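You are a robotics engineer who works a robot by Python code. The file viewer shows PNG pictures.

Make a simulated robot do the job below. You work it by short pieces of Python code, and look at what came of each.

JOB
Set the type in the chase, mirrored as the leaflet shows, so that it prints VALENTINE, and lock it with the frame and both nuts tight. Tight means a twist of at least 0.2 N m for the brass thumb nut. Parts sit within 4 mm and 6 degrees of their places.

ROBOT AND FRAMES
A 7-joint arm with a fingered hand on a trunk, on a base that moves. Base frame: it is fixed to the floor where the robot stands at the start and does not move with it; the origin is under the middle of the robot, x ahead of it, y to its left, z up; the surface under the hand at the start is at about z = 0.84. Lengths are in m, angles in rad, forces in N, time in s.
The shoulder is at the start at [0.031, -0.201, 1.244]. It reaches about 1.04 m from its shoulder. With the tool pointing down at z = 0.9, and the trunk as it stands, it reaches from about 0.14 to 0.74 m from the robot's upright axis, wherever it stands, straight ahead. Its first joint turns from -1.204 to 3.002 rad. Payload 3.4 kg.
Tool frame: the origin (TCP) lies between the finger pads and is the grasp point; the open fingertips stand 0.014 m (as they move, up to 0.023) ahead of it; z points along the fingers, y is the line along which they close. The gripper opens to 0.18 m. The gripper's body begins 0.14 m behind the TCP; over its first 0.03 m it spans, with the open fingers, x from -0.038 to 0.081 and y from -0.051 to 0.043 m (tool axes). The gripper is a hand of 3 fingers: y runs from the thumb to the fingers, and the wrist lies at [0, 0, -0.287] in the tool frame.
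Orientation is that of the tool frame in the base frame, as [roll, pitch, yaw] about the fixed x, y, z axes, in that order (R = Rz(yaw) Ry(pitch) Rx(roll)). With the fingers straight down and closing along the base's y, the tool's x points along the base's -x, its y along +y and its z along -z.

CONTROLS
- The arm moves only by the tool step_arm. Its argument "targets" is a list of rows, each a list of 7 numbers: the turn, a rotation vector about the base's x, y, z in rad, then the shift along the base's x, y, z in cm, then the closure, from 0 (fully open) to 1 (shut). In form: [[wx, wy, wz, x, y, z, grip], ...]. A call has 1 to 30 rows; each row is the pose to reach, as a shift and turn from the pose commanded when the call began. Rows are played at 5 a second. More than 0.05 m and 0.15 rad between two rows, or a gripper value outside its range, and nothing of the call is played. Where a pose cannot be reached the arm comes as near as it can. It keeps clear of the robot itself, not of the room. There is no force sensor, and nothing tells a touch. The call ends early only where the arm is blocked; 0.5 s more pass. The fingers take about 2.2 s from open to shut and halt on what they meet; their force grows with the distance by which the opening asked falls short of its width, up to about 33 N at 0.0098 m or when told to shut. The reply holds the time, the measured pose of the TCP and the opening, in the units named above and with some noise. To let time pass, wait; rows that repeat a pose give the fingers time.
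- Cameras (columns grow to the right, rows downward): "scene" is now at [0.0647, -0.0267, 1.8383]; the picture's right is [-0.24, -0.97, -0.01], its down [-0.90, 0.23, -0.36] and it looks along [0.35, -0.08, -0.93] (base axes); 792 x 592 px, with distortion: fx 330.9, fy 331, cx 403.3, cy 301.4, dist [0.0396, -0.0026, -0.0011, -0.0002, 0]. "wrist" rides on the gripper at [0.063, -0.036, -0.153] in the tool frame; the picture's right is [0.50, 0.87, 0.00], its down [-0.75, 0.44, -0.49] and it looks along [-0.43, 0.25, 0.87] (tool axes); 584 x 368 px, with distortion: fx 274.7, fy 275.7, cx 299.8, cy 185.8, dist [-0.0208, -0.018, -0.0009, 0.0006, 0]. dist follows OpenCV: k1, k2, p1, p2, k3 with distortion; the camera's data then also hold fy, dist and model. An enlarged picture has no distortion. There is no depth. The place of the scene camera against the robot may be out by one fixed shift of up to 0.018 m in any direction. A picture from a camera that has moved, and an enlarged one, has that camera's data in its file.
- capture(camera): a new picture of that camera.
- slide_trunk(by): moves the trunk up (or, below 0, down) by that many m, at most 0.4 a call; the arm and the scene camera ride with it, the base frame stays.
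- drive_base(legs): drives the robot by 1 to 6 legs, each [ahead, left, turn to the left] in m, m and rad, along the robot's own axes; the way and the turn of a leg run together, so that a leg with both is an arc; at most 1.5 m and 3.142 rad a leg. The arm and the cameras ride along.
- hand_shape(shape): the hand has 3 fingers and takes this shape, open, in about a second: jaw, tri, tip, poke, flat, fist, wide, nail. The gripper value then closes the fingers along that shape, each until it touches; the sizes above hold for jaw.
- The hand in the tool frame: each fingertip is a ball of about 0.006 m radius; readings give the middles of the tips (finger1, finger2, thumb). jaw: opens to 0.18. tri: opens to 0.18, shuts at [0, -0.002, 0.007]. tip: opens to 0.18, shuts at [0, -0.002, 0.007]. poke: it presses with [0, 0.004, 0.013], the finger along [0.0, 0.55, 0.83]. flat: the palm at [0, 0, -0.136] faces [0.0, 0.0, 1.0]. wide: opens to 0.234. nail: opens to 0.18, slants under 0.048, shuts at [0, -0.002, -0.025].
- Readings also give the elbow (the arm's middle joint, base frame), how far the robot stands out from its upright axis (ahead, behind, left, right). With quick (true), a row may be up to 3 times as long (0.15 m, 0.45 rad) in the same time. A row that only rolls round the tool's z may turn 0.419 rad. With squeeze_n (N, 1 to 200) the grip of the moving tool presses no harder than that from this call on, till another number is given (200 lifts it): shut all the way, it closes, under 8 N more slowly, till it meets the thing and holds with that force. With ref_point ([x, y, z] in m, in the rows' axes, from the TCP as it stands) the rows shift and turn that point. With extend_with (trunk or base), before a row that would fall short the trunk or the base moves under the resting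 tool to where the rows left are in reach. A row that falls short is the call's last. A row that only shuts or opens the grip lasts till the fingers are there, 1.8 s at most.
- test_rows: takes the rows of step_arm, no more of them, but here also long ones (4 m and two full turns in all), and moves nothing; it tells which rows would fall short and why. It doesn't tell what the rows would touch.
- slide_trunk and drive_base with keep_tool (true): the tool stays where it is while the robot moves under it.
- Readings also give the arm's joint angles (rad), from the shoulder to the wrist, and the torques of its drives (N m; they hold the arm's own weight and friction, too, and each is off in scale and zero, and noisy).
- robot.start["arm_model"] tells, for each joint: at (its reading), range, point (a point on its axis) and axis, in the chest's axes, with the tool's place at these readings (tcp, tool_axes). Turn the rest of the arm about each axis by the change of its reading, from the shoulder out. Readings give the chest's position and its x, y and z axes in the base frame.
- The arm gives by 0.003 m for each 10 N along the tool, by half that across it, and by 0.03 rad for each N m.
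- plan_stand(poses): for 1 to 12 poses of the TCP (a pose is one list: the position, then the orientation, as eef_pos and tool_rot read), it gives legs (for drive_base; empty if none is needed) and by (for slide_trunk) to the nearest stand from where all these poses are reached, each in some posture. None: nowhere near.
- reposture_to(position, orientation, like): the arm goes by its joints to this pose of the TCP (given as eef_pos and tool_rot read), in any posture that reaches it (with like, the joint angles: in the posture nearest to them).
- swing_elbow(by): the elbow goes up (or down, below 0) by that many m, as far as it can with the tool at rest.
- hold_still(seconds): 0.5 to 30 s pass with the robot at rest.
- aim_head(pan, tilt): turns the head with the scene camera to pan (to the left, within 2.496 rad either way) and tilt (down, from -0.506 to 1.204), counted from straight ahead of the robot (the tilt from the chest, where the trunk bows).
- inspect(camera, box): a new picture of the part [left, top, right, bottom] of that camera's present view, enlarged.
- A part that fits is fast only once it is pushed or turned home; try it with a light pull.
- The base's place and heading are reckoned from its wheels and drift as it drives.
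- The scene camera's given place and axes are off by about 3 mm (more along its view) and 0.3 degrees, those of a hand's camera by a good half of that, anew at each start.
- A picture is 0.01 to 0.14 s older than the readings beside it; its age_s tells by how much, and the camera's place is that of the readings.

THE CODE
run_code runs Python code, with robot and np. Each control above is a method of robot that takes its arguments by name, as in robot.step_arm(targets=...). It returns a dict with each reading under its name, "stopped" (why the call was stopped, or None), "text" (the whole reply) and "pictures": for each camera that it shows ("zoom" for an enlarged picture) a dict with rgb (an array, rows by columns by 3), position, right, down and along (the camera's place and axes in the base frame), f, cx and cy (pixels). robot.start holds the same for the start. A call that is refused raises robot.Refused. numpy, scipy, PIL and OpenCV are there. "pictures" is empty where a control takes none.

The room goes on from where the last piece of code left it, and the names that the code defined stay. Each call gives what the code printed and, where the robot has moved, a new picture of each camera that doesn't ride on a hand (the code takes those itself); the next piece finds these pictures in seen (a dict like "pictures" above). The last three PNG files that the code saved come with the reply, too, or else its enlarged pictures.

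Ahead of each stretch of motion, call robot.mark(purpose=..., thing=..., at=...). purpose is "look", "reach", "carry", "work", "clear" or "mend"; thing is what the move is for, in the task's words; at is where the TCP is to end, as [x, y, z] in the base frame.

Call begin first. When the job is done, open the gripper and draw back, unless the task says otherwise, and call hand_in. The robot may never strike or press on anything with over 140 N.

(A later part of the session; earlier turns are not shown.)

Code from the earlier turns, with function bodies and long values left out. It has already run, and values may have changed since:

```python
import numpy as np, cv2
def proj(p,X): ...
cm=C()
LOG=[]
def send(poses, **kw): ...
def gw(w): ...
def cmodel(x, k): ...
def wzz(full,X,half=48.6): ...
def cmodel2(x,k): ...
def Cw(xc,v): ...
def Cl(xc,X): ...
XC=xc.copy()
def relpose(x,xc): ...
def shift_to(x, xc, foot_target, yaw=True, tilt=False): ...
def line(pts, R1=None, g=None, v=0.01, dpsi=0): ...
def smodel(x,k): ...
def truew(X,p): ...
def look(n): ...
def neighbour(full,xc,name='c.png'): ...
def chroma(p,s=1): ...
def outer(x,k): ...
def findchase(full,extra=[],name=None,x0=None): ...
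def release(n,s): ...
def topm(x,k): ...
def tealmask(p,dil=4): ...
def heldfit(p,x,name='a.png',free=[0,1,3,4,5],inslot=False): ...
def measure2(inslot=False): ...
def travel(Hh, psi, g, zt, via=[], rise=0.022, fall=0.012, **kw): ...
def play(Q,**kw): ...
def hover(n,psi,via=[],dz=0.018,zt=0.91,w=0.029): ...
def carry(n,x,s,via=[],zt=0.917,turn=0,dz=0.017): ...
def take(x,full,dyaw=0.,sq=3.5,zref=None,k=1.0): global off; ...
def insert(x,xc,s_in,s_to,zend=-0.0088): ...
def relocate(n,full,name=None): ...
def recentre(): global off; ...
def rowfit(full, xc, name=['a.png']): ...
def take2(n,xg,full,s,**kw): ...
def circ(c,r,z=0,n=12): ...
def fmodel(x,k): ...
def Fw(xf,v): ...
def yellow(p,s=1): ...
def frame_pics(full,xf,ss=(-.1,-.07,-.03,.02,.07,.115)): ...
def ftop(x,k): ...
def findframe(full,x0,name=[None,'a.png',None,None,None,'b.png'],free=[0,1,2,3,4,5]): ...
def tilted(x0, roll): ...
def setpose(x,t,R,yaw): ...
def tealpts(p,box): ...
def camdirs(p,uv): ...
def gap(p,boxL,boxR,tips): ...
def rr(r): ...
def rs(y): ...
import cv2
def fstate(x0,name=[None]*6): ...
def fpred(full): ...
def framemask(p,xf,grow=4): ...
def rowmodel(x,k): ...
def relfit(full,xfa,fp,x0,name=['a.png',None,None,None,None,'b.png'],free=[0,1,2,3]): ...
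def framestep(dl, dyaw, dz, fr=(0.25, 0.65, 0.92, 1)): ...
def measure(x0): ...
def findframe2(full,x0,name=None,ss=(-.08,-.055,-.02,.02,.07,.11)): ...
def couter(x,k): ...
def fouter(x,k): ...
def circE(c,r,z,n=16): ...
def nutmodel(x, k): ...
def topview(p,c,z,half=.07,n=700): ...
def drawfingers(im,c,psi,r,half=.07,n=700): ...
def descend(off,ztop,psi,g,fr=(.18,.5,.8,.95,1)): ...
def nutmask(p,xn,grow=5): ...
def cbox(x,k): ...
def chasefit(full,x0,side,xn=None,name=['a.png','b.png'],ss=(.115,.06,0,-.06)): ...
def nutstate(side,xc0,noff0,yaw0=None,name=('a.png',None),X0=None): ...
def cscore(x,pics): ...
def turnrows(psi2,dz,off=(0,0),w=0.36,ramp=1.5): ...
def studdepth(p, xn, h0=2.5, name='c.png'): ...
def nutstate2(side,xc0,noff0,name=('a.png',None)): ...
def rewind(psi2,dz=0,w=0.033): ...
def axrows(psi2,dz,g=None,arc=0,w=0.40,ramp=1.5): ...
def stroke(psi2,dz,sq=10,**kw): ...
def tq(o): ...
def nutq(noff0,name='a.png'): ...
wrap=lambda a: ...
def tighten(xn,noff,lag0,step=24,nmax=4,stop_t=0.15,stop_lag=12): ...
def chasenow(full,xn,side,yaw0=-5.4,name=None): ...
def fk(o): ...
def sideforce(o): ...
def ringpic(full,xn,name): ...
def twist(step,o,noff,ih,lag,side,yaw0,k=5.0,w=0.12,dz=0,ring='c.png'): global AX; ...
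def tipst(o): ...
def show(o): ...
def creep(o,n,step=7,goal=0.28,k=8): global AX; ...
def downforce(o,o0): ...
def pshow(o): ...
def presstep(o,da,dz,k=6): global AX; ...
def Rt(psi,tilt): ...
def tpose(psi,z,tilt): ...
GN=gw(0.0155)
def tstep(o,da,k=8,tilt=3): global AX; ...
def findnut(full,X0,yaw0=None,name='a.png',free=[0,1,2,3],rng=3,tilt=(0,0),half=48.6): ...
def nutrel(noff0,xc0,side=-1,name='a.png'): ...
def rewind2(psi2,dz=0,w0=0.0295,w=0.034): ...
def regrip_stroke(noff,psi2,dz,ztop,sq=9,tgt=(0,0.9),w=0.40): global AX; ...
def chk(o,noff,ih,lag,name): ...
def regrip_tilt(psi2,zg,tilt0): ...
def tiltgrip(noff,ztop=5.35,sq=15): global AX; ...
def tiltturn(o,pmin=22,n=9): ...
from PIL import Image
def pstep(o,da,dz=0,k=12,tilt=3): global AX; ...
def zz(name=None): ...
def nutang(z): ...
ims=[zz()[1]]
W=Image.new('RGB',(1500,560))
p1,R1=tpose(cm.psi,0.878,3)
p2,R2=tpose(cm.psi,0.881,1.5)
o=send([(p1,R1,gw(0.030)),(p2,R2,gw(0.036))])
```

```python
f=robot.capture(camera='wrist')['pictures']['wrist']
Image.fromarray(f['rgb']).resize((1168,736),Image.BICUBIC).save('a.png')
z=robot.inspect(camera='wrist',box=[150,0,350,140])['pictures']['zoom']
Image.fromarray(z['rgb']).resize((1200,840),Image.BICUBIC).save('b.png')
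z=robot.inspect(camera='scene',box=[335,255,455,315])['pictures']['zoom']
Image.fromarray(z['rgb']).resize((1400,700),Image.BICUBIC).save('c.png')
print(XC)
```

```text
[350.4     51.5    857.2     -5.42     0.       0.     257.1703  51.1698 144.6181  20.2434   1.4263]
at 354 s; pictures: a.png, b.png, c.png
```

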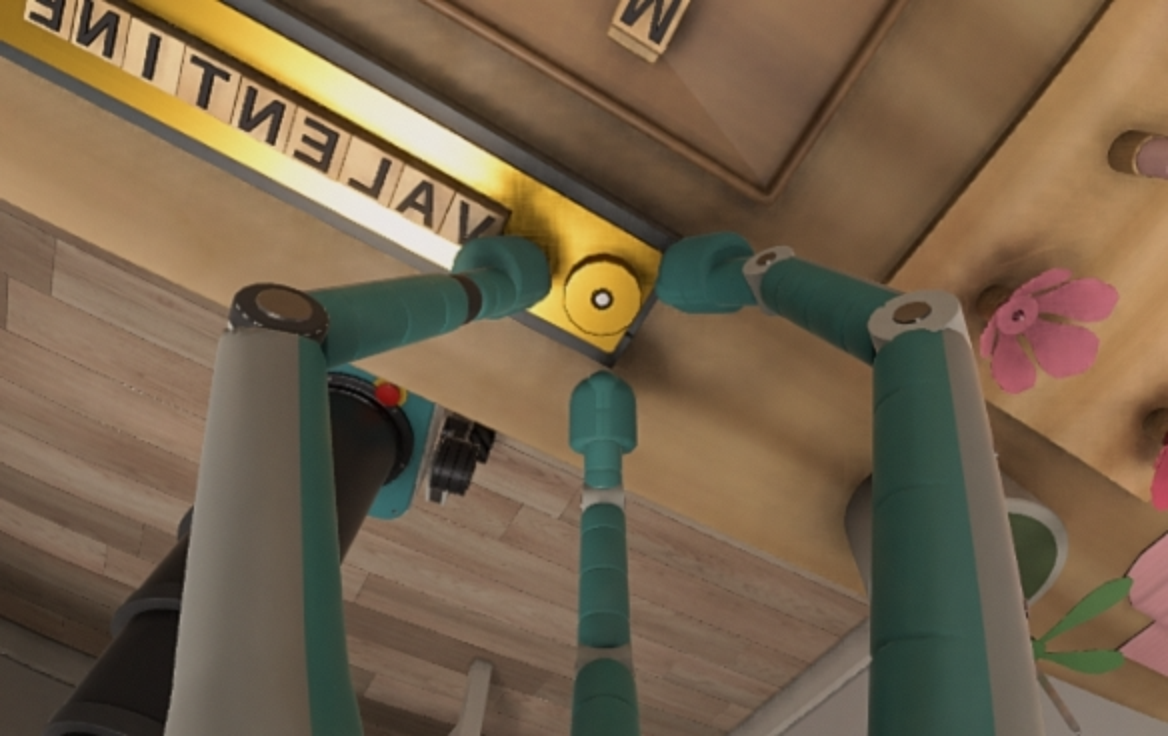

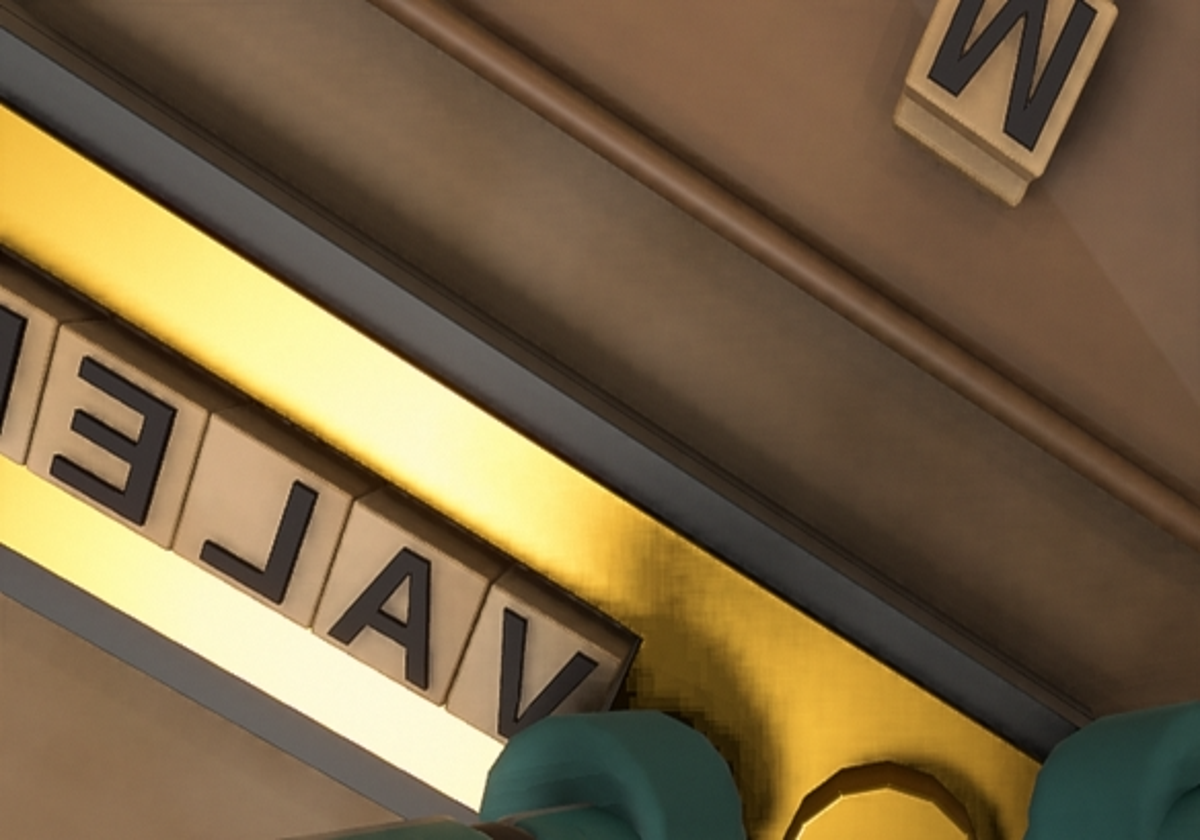

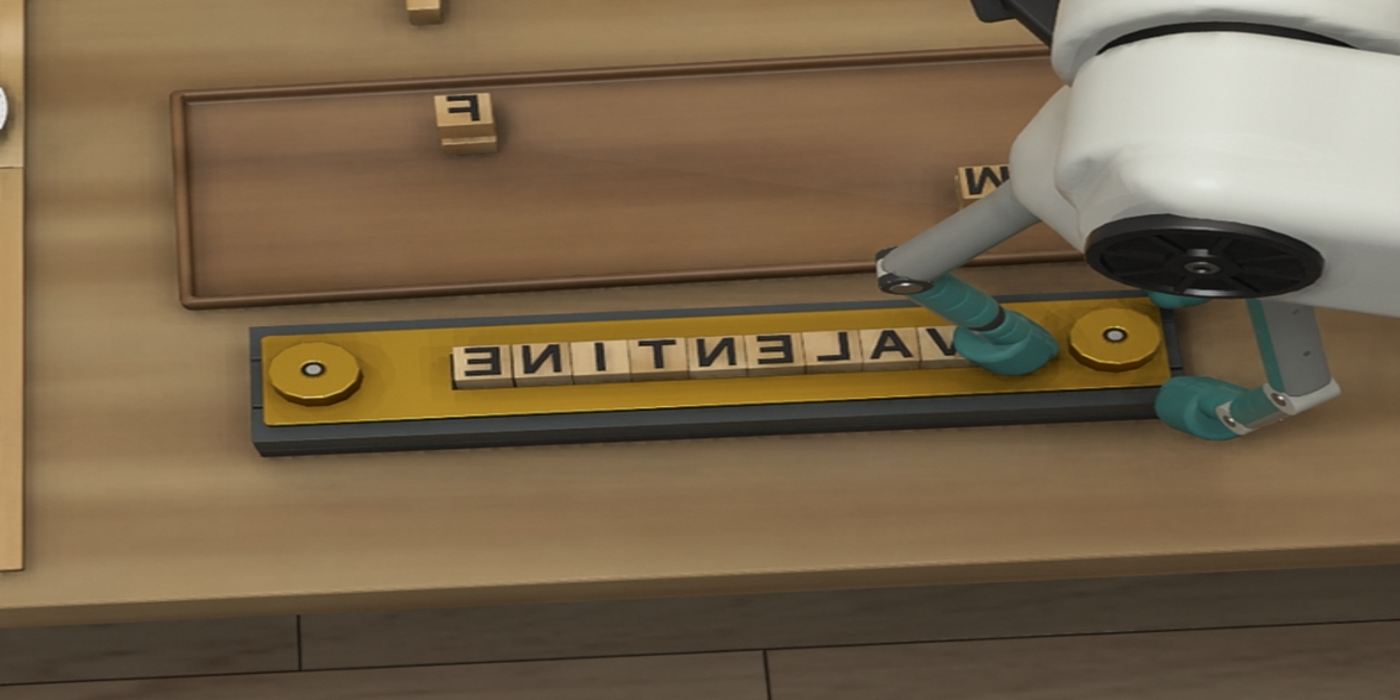

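```python
robot.mark(purpose='work',thing='second thumb nut',at=[0.344,-0.045,0.880])
AX=np.array([0.3447,-0.0445])
ps0=cm.psi;p0=cm.p.copy();ps1=125;rows=[]
fr=[0.02,0.08,0.2,0.36,0.52,0.68,0.82,0.93,0.985,1.0]
e0=p0[:2]-tpose(ps0,0,1.5)[0][:2]
for i,f in enumerate(fr):
    tl=1.5*max(0,1-(i+1)/2)
    p,R=tpose(ps0+(ps1-ps0)*f,0.881+0.0055*min(1,(i+1)/2),tl)
    p[:2]+=e0*max(0,1-(i+1)/4)
    rows.append((p,R,gw(0.036) if i<3 else GN))
o=send(rows,squeeze_n=15);cm.psi=ps1;show(o);print(o['eef_pos'],o['width'])
full,xn,noff=nutq((0.5,0.5,17.3),'a.png')
```

```text
t 356.8 psi 125 t7 -0.07 tang [ 0.6 -0.9] rad [14.3 14.5 13.5] z [7.1 7.  6.5] Ftool [ 0.5 -0.3] t1 16.37
[0.3444, -0.0451, 0.8857] 0.0153
fit n [271] med res 0.32 x [348.7857 -45.3222 866.522   -9.263    0.8228   1.2107  26.       9.       7.    ] sd [0.04   0.0201 0.107  0.3116 0.2632 0.1462]
nut top in tool [-1.48  2.32 17.53] tp [ 0.346  -0.0455  0.884 ]
stud depth 0.4 nut yaw 16.5 in hand 20.0
at 357 s; pictures: scene, a.png
```

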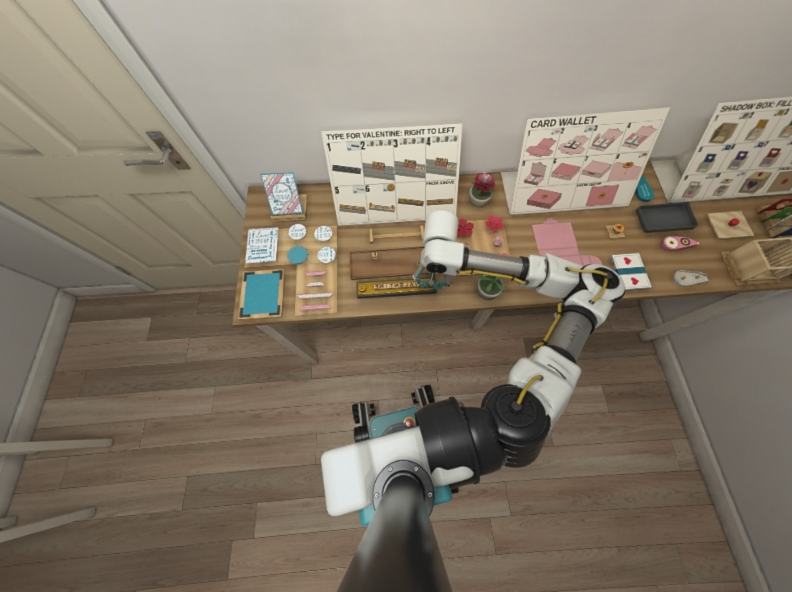

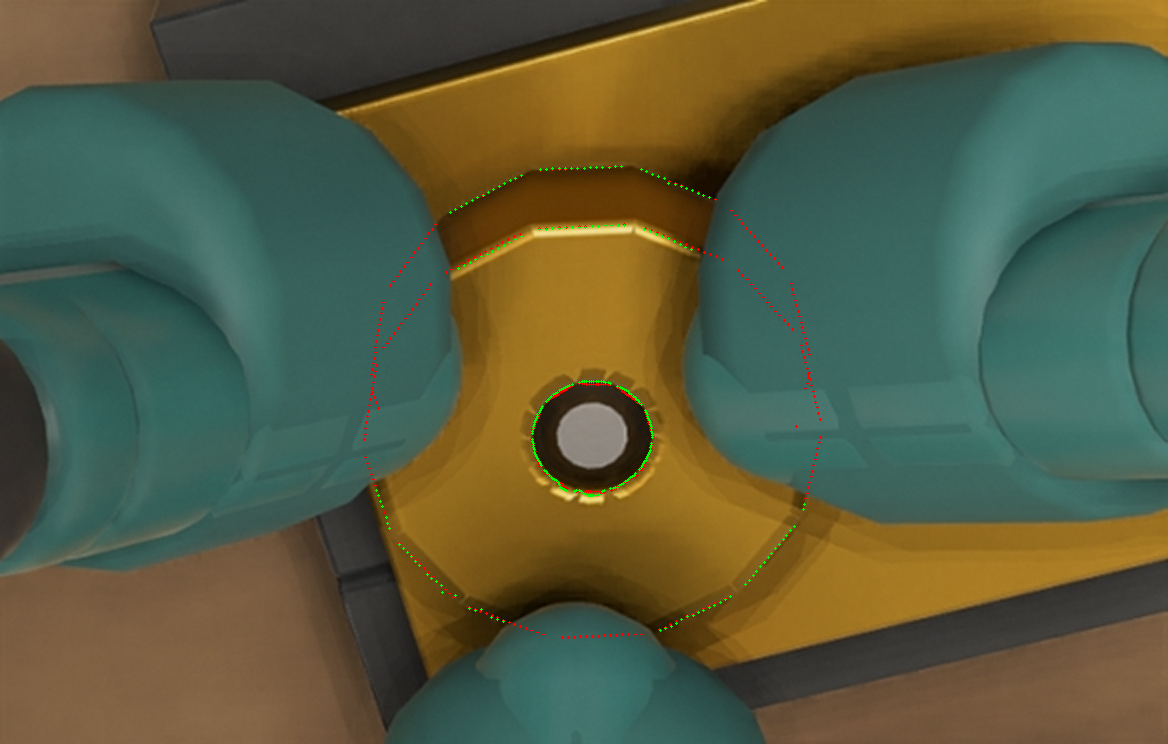

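```python
ofree=o
def fz(o):
    Ps,As,tcp=fk(o);J=np.cross(As,tcp-Ps)
    dt=np.array(o['joint torques'])-np.array(ofree['joint torques'])
    return np.linalg.lstsq(J[:6],dt[:6],rcond=None)[0].round(1),J[:4,2].round(2)
print('earlier',[fz(l)[0] for l in LOG[-12:-2]],fz(o)[1])
AX=AX+(cm.R@np.array([noff[0]-0.2,noff[1]-0.9,0])/1e3)[:2]
o=send([tpose(cm.psi,z,0)+(GN,) for z in (0.8835,0.877,0.871,0.867)]);show(o);print(o['eef_pos'],o['width'],fz(o))
zz('a.png')
```

```text
earlier [array([  6.5,   1.3, -22.8]), array([  7.1,  -0.4, -22.8]), array([  6.2,  -0.1, -22.1]), array([  7.3,  -0.9, -21.9]), array([  7.5,  -1.9, -24. ]), array([  8.7,  -3.9, -26.8]), array([ 11.4,  -5. , -26. ]), array([ 13.4,  -4.4, -27. ]), array([ 10.3,  -5.2, -18.9]), array([  7.9,  -5.4, -12.1])] [0.44 0.01 0.36 0.09]
t 358.1 psi 125 t7 -0.04 tang [-1.9 -0. ] rad [12.7 11.8 13.1] z [3.9 6.3 6.3] Ftool [ 3.  -0.5] t1 3.9
[0.348, -0.0453, 0.8812] 0.0211 (array([  5.5,  -0.1, -32. ]), array([0.45, 0.01, 0.37, 0.09]))
at 358 s; pictures: scene, a.png
```

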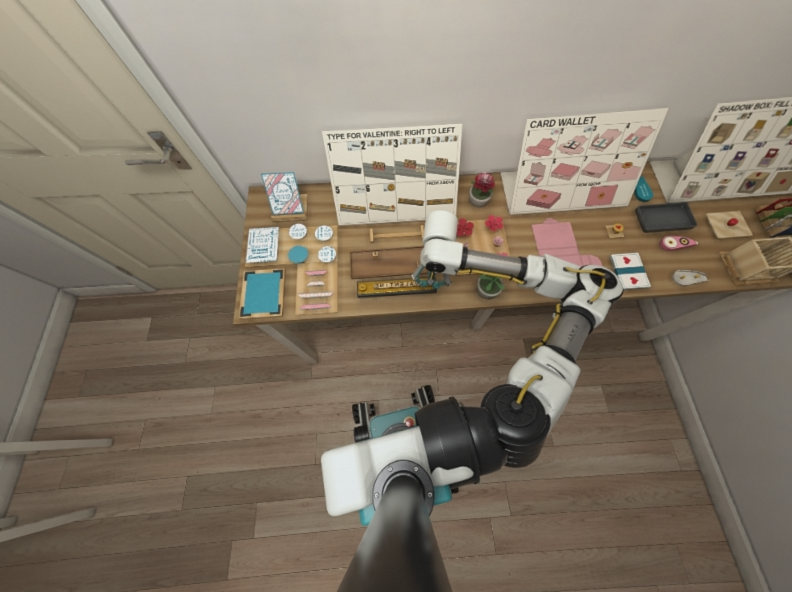

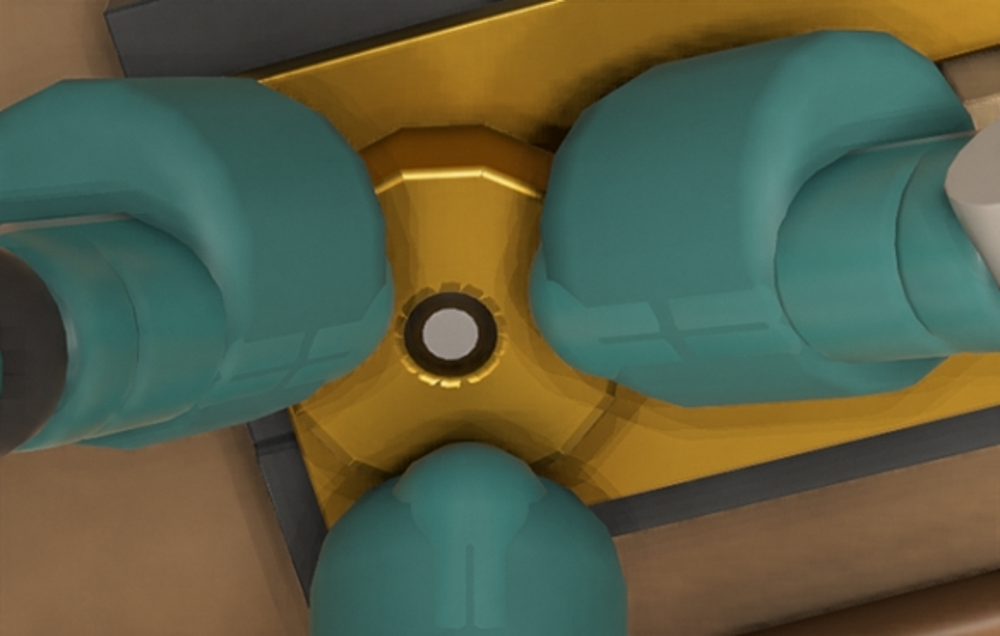

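```python
def qstep(o,da,dz=0,k=8):
    global AX
    AX=AX-sideforce(o)/k/1e3;a=cm.psi-da
    o=send([tpose(a,cm.p[2]+dz/1e3,0)+(cm.g,)]);cm.psi=a;show(o);print('   z',o['eef_pos'],o['width'],fz(o)[0]);return o
def sheet(ims,name='a.png'):
    W=Image.new('RGB',(1200,382*((len(ims)+1)//2)))
    for i,im in enumerate(ims): W.paste(im.resize((600,382)),(600*(i%2),382*(i//2)))
    W.save(name)
ims=[zz()[1]]
for i in range(3):
    o=qstep(o,11,-1 if i<2 else 0);ims.append(zz()[1])
    if o['joint torques'][6]<0.06*(i+1): break
sheet(ims)
```

```text
t 359.0 psi 114 t7 0.01 tang [-0.2 -5.5] rad [-4.2 11.3 10.7] z [-0.6  4.8  3.4] Ftool [ 6.7 -0.1] t1 4.59
   z [0.3476, -0.0475, 0.8789] 0.0185 [  5.5   3.8 -31. ]
at 359 s; pictures: scene, a.png
```

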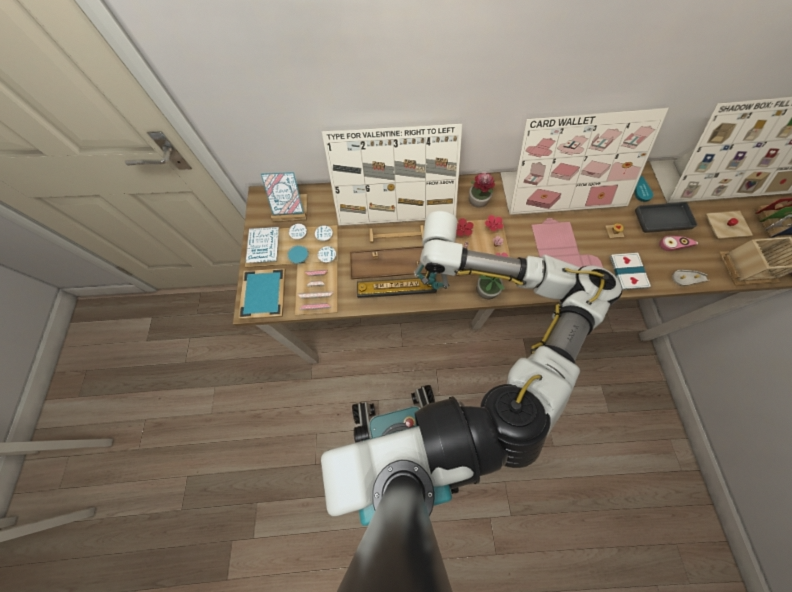

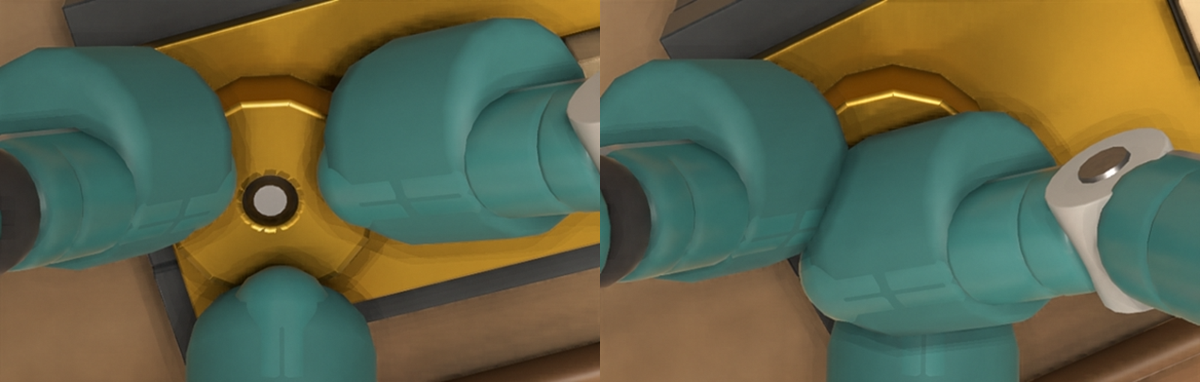

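```python
robot.mark(purpose='mend',thing='second thumb nut',at=[0.346,-0.045,0.886])
AX=np.array([0.3460,-0.0452])
o=send([tpose(cm.psi,z,0)+(g_,) for z,g_ in ((0.876,GN),(0.885,GN),(0.887,gw(0.036)))]);show(o);print(o['eef_pos'],o['width'],fz(o)[0])
full,xn,noff=nutq((0.5,0.5,17.3),'a.png')
```

```text
t 360.2 psi 114 t7 -0.04 tang [ 0.4 -0. ] rad [23.2 25.  23.6] z [6.9 6.9 6.6] Ftool [ 0.5 -0.7] t1 16.86
[0.3467, -0.0468, 0.8883] 0.0363 [ 0.7 -0.2  0.5]
fit n [432] med res 0.14 x [348.2154 -45.9206 867.5747  -9.5531   0.0484   0.2095  26.       9.       7.    ] sd [0.0206 0.0138 0.0594 0.1748 0.0836 0.0882]
nut top in tool [ 0.25  1.72 17.55] tp [ 0.3467 -0.0468  0.8851]
stud depth 0.2 nut yaw 16.2 in hand 5.0
at 360 s; pictures: scene, a.png
```

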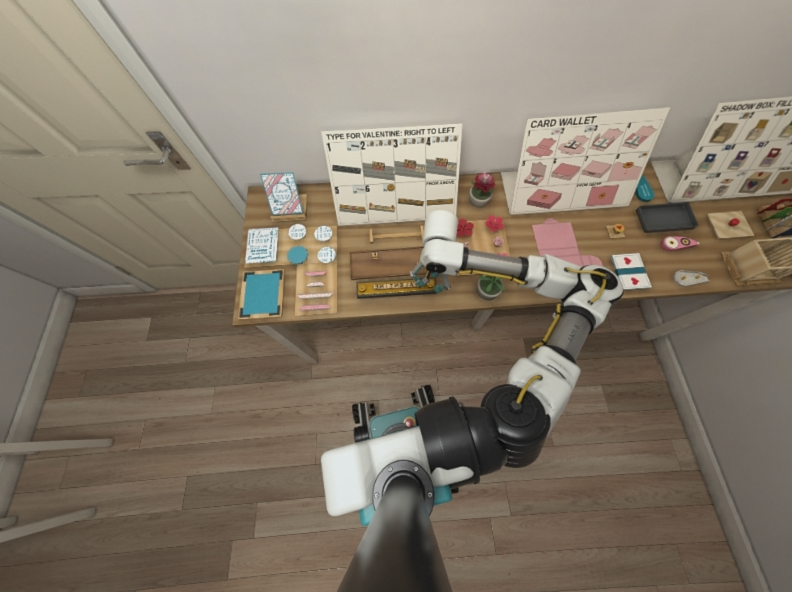

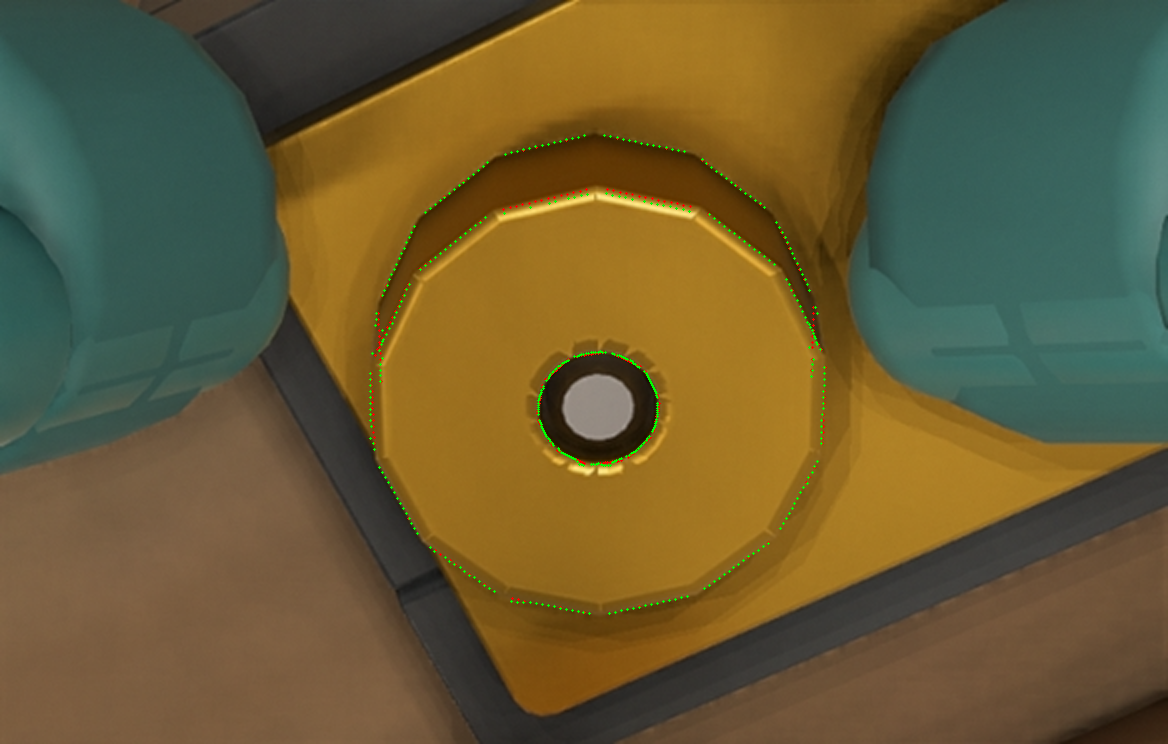

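```python
def avgzoom(box,n=6,cam='scene'):
    zs=[robot.inspect(camera=cam,box=box)['pictures']['zoom'] for _ in range(n)]
    z=dict(zs[0]);z['rgb']=np.mean([q['rgb'].astype(float) for q in zs],0);return z
zl=avgzoom([350,275,376,297]);zr=avgzoom([418,272,444,294])
print(zl['rgb'].shape,zl['f'],zl['along'],zr['along'],zl['position'])
W=Image.new('RGB',(1400,592))
for i,z in enumerate((zl,zr)): W.paste(Image.fromarray(z['rgb'].astype(np.uint8)).resize((700,592),Image.BICUBIC),(700*i,0))
W.save('a.png')
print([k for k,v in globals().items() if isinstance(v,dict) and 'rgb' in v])
```

```text
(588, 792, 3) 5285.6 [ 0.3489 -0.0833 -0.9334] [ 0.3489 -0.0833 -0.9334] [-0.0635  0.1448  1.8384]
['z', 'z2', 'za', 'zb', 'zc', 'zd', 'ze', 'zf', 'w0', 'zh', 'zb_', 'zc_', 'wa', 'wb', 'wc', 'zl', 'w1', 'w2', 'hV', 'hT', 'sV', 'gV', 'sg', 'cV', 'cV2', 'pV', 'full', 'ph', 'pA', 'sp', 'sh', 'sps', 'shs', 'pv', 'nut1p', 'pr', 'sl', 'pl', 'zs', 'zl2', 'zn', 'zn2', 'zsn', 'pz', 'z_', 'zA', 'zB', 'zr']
at 360 s; pictures: a.png
```

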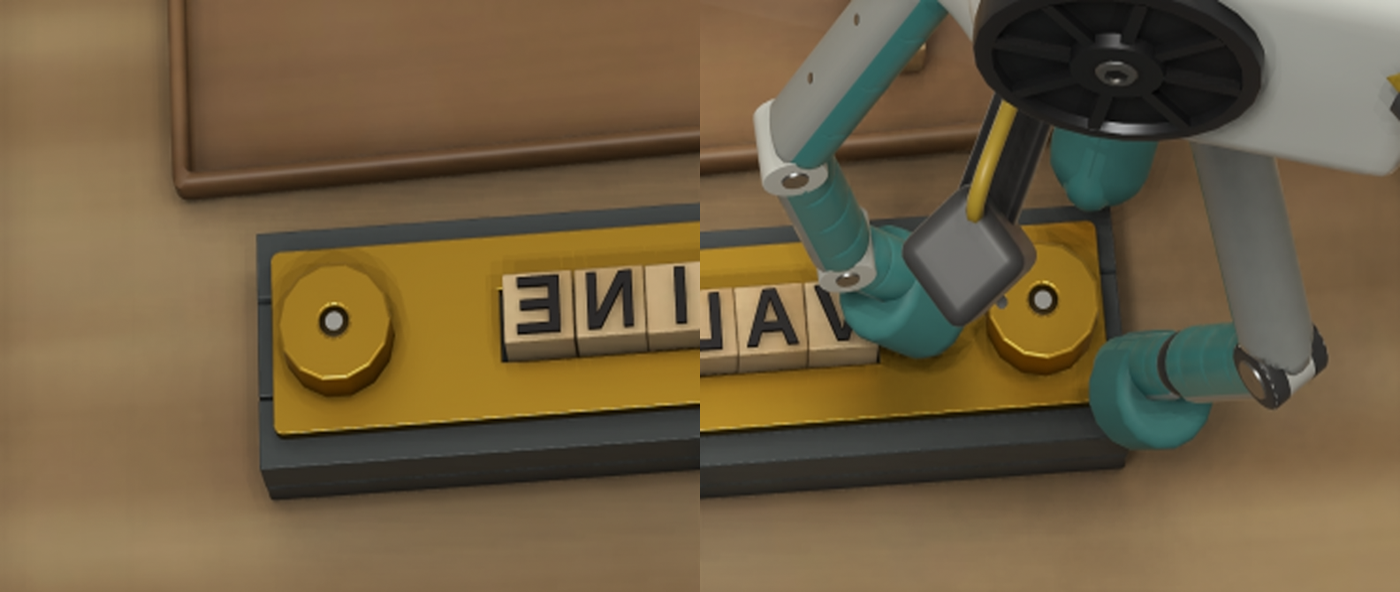

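```python
from scipy.ndimage import map_coordinates,gaussian_filter
def centres(z,c0):
    im=z['rgb'].astype(float);B=im[...,2];R_=im[...,0]
    th=np.linspace(0,2*np.pi,90,endpoint=False);rs=np.arange(3,26,.1);c=np.array(c0,float);out=[]
    for it in range(3):
        P1=[];P2=[]
        for t in th:
            d=np.array([np.cos(t),np.sin(t)]);xy=c+rs[:,None]*d
            b=map_coordinates(B,[xy[:,1],xy[:,0]],order=3);r=map_coordinates(R_,[xy[:,1],xy[:,0]],order=3)
            k=np.argmin(np.where((rs>9)&(rs<17),r,1e9))
            h=(b[:15].mean()+b[k])/2;i=np.argmax(b<h);P1.append(c+d*np.interp(h,[b[i],b[i-1]],[rs[i],rs[i-1]]))
            h=r[k]+0.3*(r[-20:].mean()-r[k]);i=k+np.argmax(r[k:]>h);P2.append(c+d*np.interp(h,[r[i-1],r[i]],[rs[i-1],rs[i]]))
        e1=cv2.fitEllipse(np.array(P1,np.float32));e2=cv2.fitEllipse(np.array(P2,np.float32));c=np.array(e1[0])
    return np.array(e1[0]),np.array(e2[0]),e1[1],e2[1]
W=Image.new('RGB',(1400,700))
for i,(z,c0,Xw) in enumerate(((zl,(333*792/700,321*588/592),[.3824,.1748,.867]),(zr,(343*792/700,300*588/592),[.346,-.046,.867]))):
    a,b,s1,s2=centres(z,c0)
    Xw=np.array(Xw);d=(proj(z,np.array([Xw-[0,0,.001]]))-proj(z,np.array([Xw])))[0]
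    print(a.round(2),b.round(2),np.round(s1,1),np.round(s2,1),'offset',(a-b).round(2),'px per mm depth',d.round(2),'depth',((a-b)@d/(d@d)).round(2))
    x,y=int(a[0]),int(a[1]);W.paste(Image.fromarray(z['rgb'].astype(np.uint8)).crop((x-87,y-77,x+88,y+98)).resize((700,700),Image.BICUBIC),(700*i,0))
W.save('a.png')
```

```text
[377.31 318.2 ] [377.39 318.61] [18.5 20.2] [29.1 33. ] offset [-0.08 -0.41] px per mm depth [0.6 2. ] depth -0.2
[387.78 297.24] [387.72 297.15] [18.3 20. ] [28.7 32.8] offset [0.06 0.09] px per mm depth [-0.37  2.06] depth 0.03
at 360 s; pictures: a.png
```

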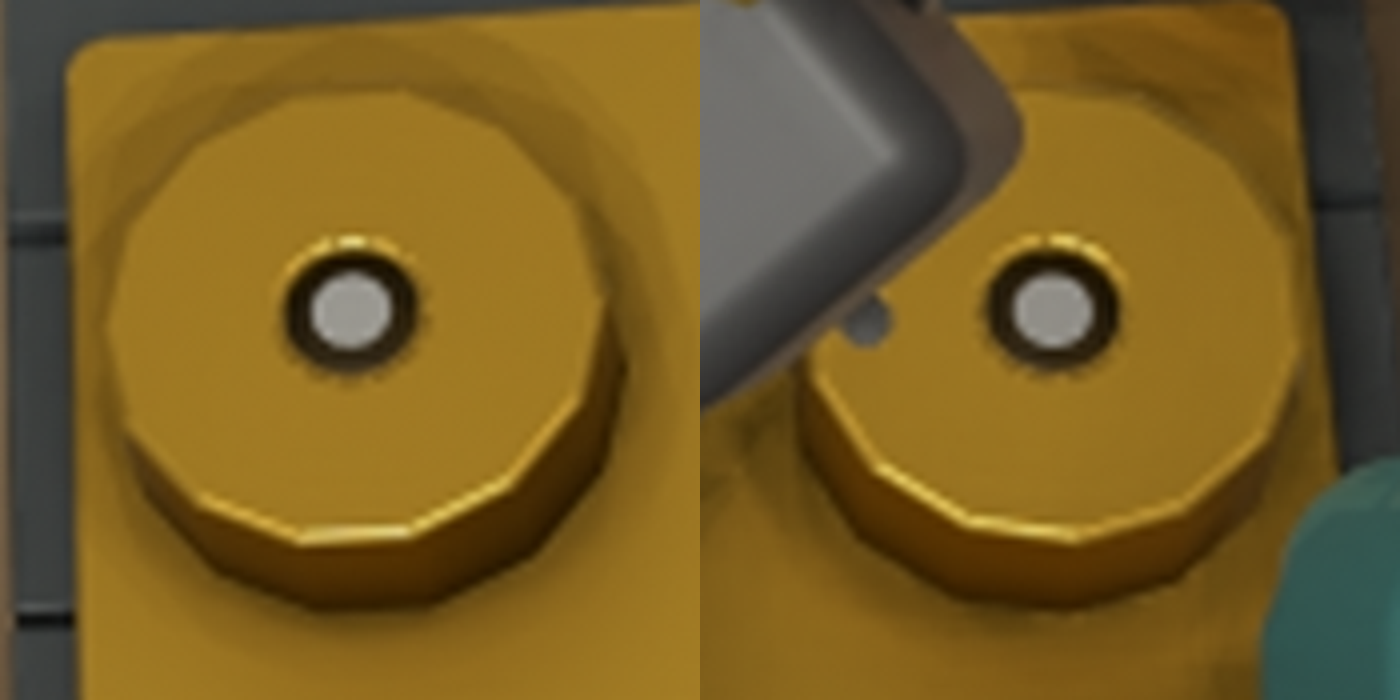

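```python
zm=avgzoom([372,272,421,309],4)
Image.fromarray(zm['rgb'].astype(np.uint8)).resize((1400,1040),Image.BICUBIC).crop((0,200,1400,760)).save('a.png')
f=robot.capture(camera='wrist')['pictures']['wrist']
Image.fromarray(f['rgb']).resize((1168,736),Image.BICUBIC).save('b.png')
zw=avgzoom([265,95,362,156],4,'wrist')
im=np.clip((zw['rgb']/255)**0.6*255,0,255).astype(np.uint8)
Image.fromarray(im).resize((1460,920),Image.BICUBIC).save('c.png')
```

```text
at 360 s; pictures: a.png, b.png, c.png
```

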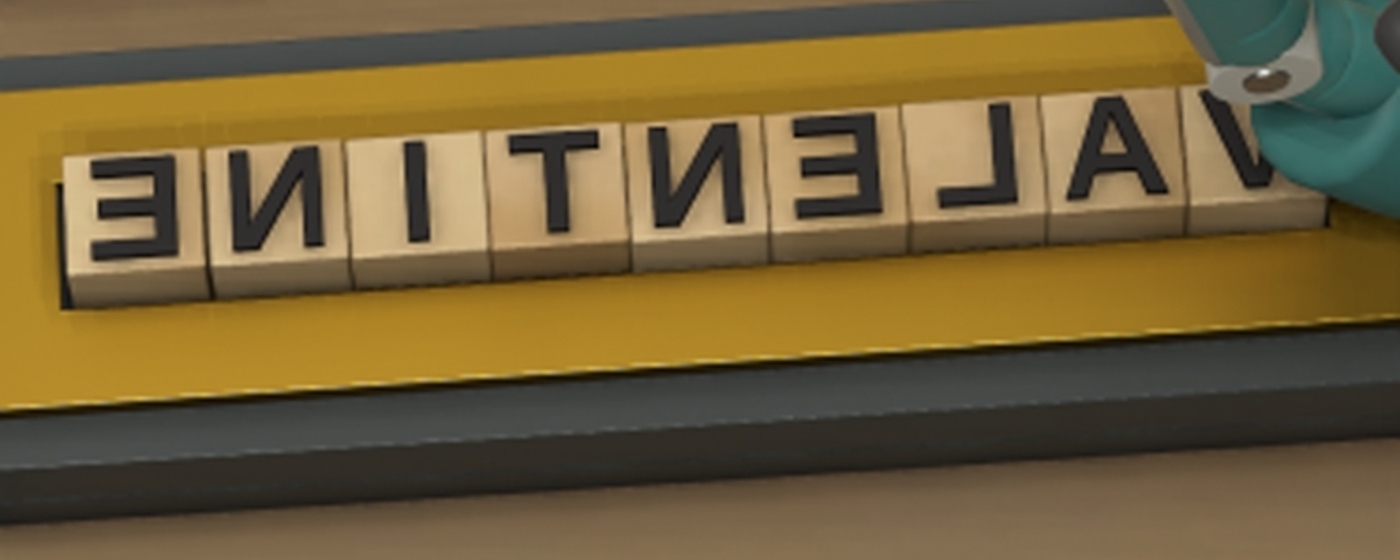

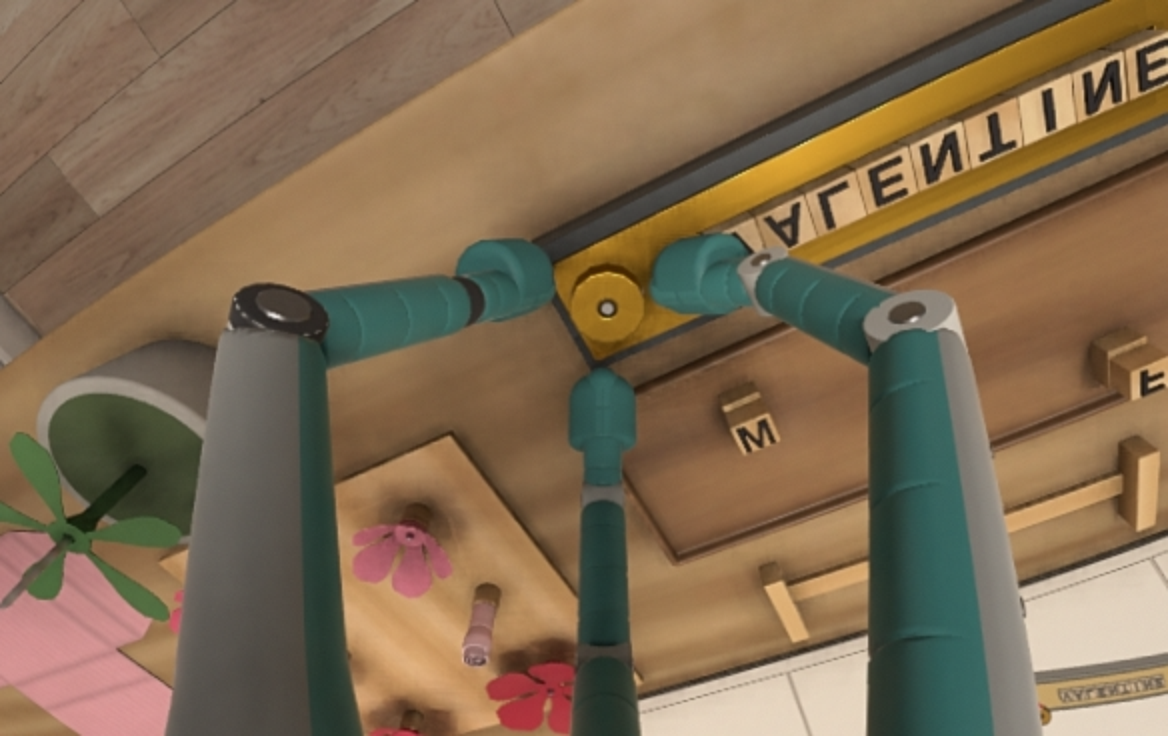

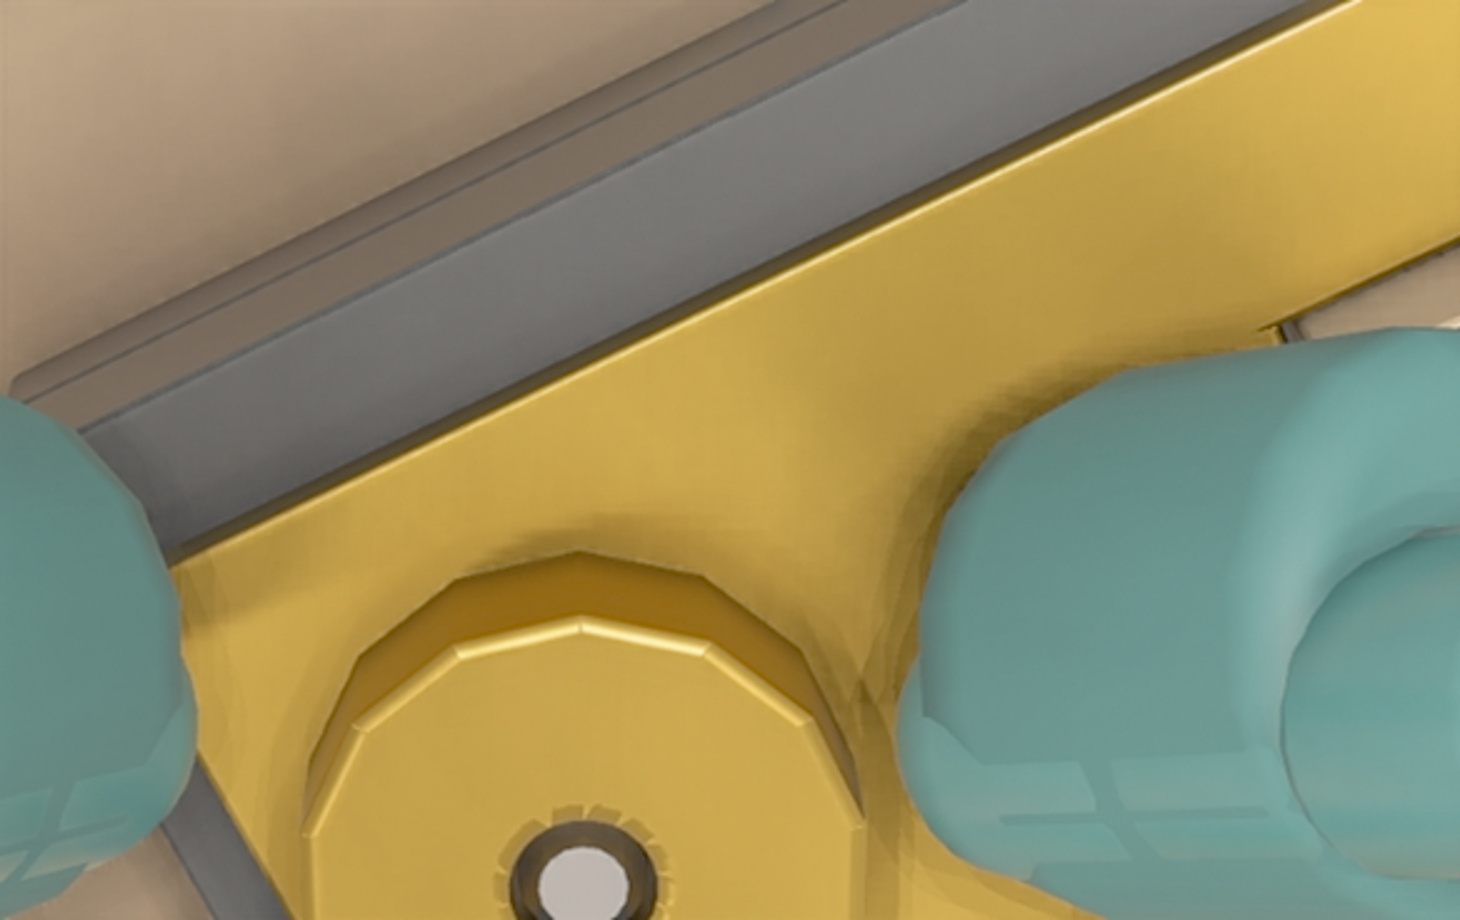

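```python
robot.mark(purpose='work',thing='second thumb nut',at=[0.346,-0.045,0.876])
ofree=o
AX=AX+(cm.R@np.array([noff[0]-0.2,noff[1]-0.9,0])/1e3)[:2]
rows=[tpose(cm.psi,z,0)+(g_,) for z,g_ in ((0.881,gw(0.036)),(0.875,gw(0.036)),(0.8728,gw(0.036)),(0.8728,GN),(0.8728,GN))]
o=send(rows,squeeze_n=15);show(o);print(o['eef_pos'],o['width'],fz(o)[0])
zz('a.png')
```

```text
t 362.1 psi 114 t7 -0.03 tang [ 1.3 -1.7] rad [13.8 12.1 13.2] z [5.5 5.4 4.9] Ftool [ 1.  -3.3] t1 13.28
[0.3479, -0.0463, 0.8744] 0.0229 [-3.8 -0.8 -4.4]
at 362 s; pictures: scene, a.png
```

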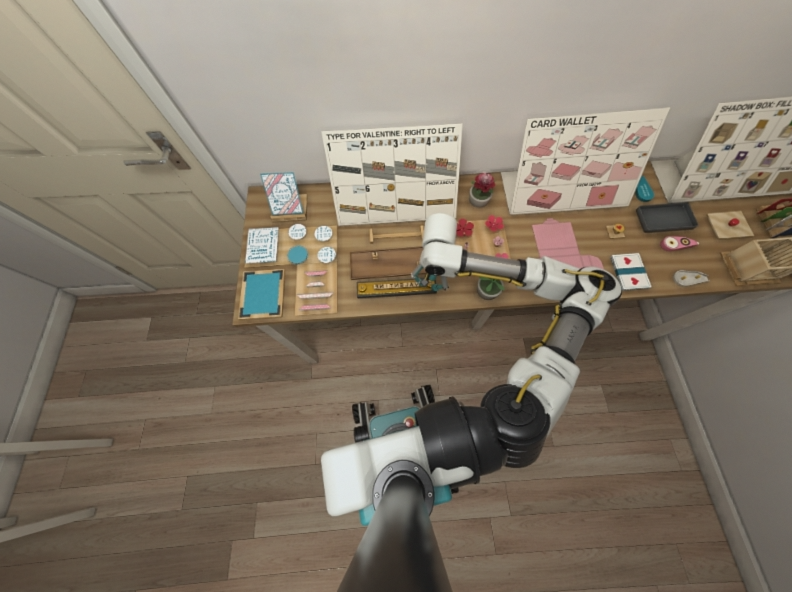

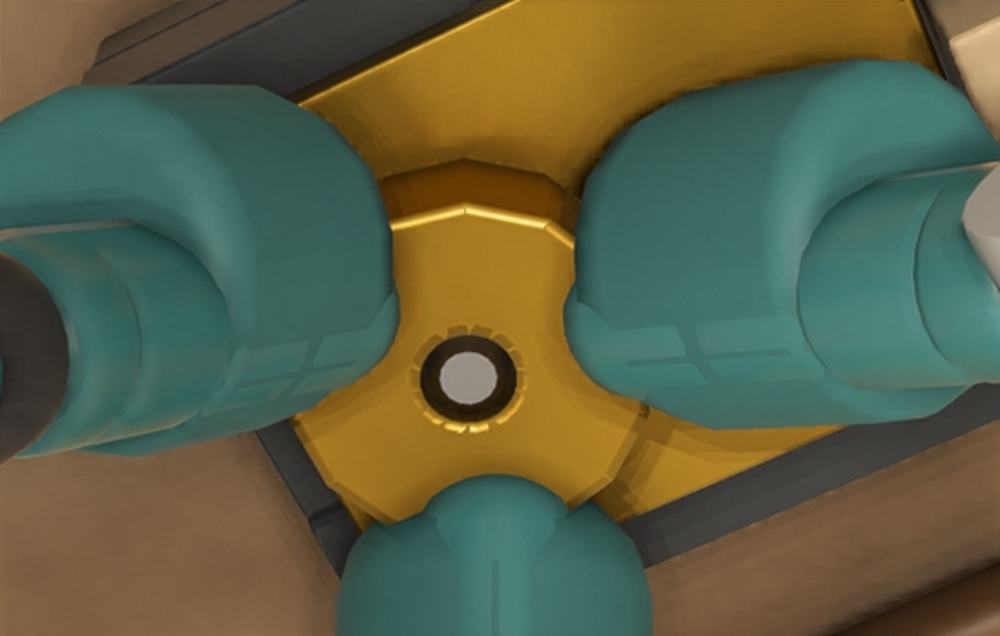

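```python
AX=AX-sideforce(o)/8/1e3
rows=[tpose(cm.psi,z,0)+(g_,) for z,g_ in ((0.8728,gw(0.031)),(0.8795,gw(0.031)),(0.8795,gw(0.031)),(0.8795,GN),(0.8745,GN),(0.869,GN))]
o=send(rows,squeeze_n=15);show(o);print(o['eef_pos'],o['width'],fz(o)[0])
zz('a.png')
```

```text
t 365.2 psi 114 t7 -0.03 tang [-0.6 -0.4] rad [13.5 11.7 12.2] z [5.8 4.9 5.7] Ftool [ 4.6 -2.7] t1 5.76
[0.3483, -0.0454, 0.882] 0.0215 [  2.3   1.4 -26.8]
at 365 s; pictures: scene, a.png
```

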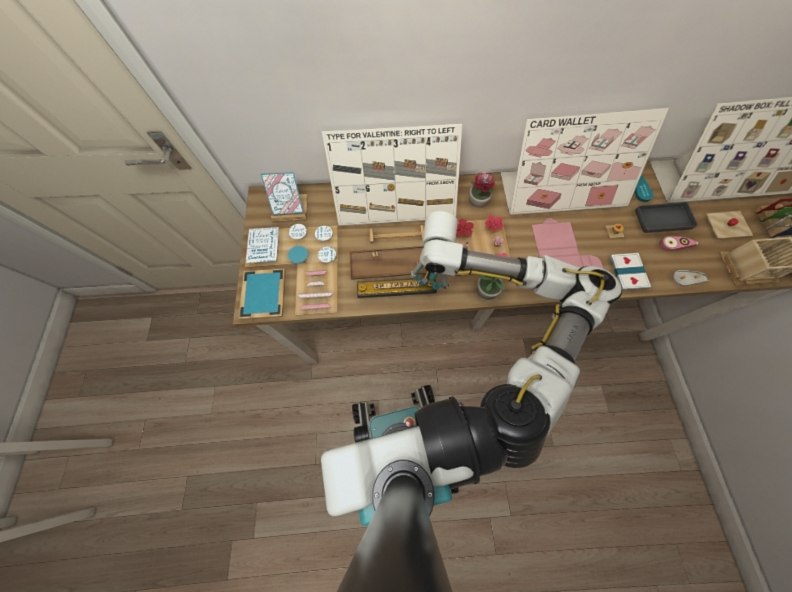

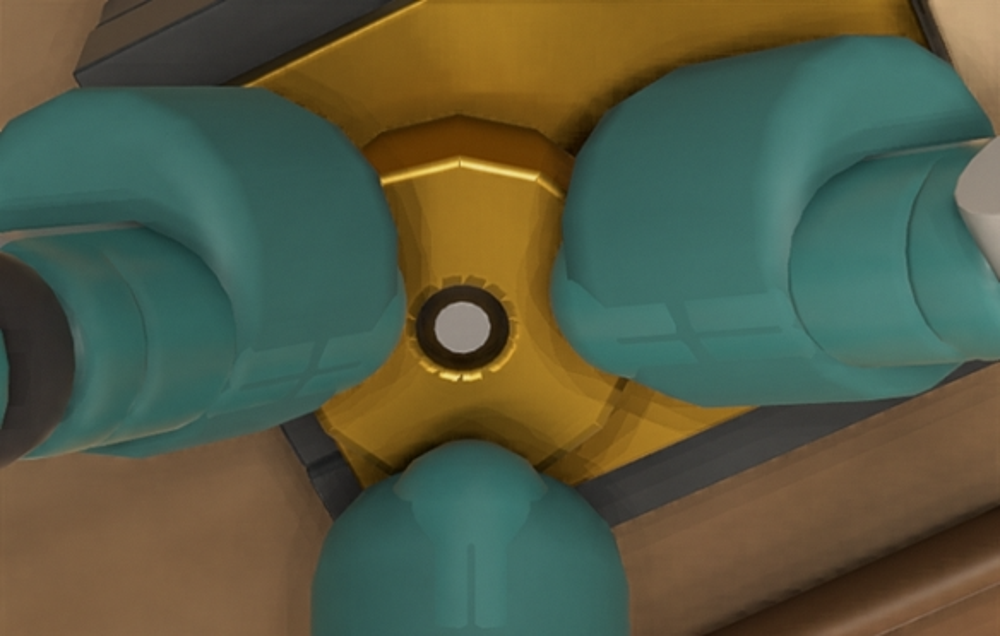

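```python
AX=AX-sideforce(o)/8/1e3
rows=[tpose(cm.psi,z,0)+(g_,) for z,g_ in ((0.8745,gw(0.0225)),(0.8745,gw(0.0225)))]
o=send(rows,squeeze_n=7.5);show(o);print(o['eef_pos'],o['width'],fz(o)[0])
zz('a.png')
```

```text
t 366.2 psi 114 t7 0.00 tang [1.7 0.7] rad [19.6 18.3 13.5] z [8.  7.9 5.6] Ftool [ 1.2 -3.5] t1 10.63
[0.3497, -0.0454, 0.8827] 0.0234 [  0.4  -0.6 -14.9]
at 366 s; pictures: scene, a.png
```

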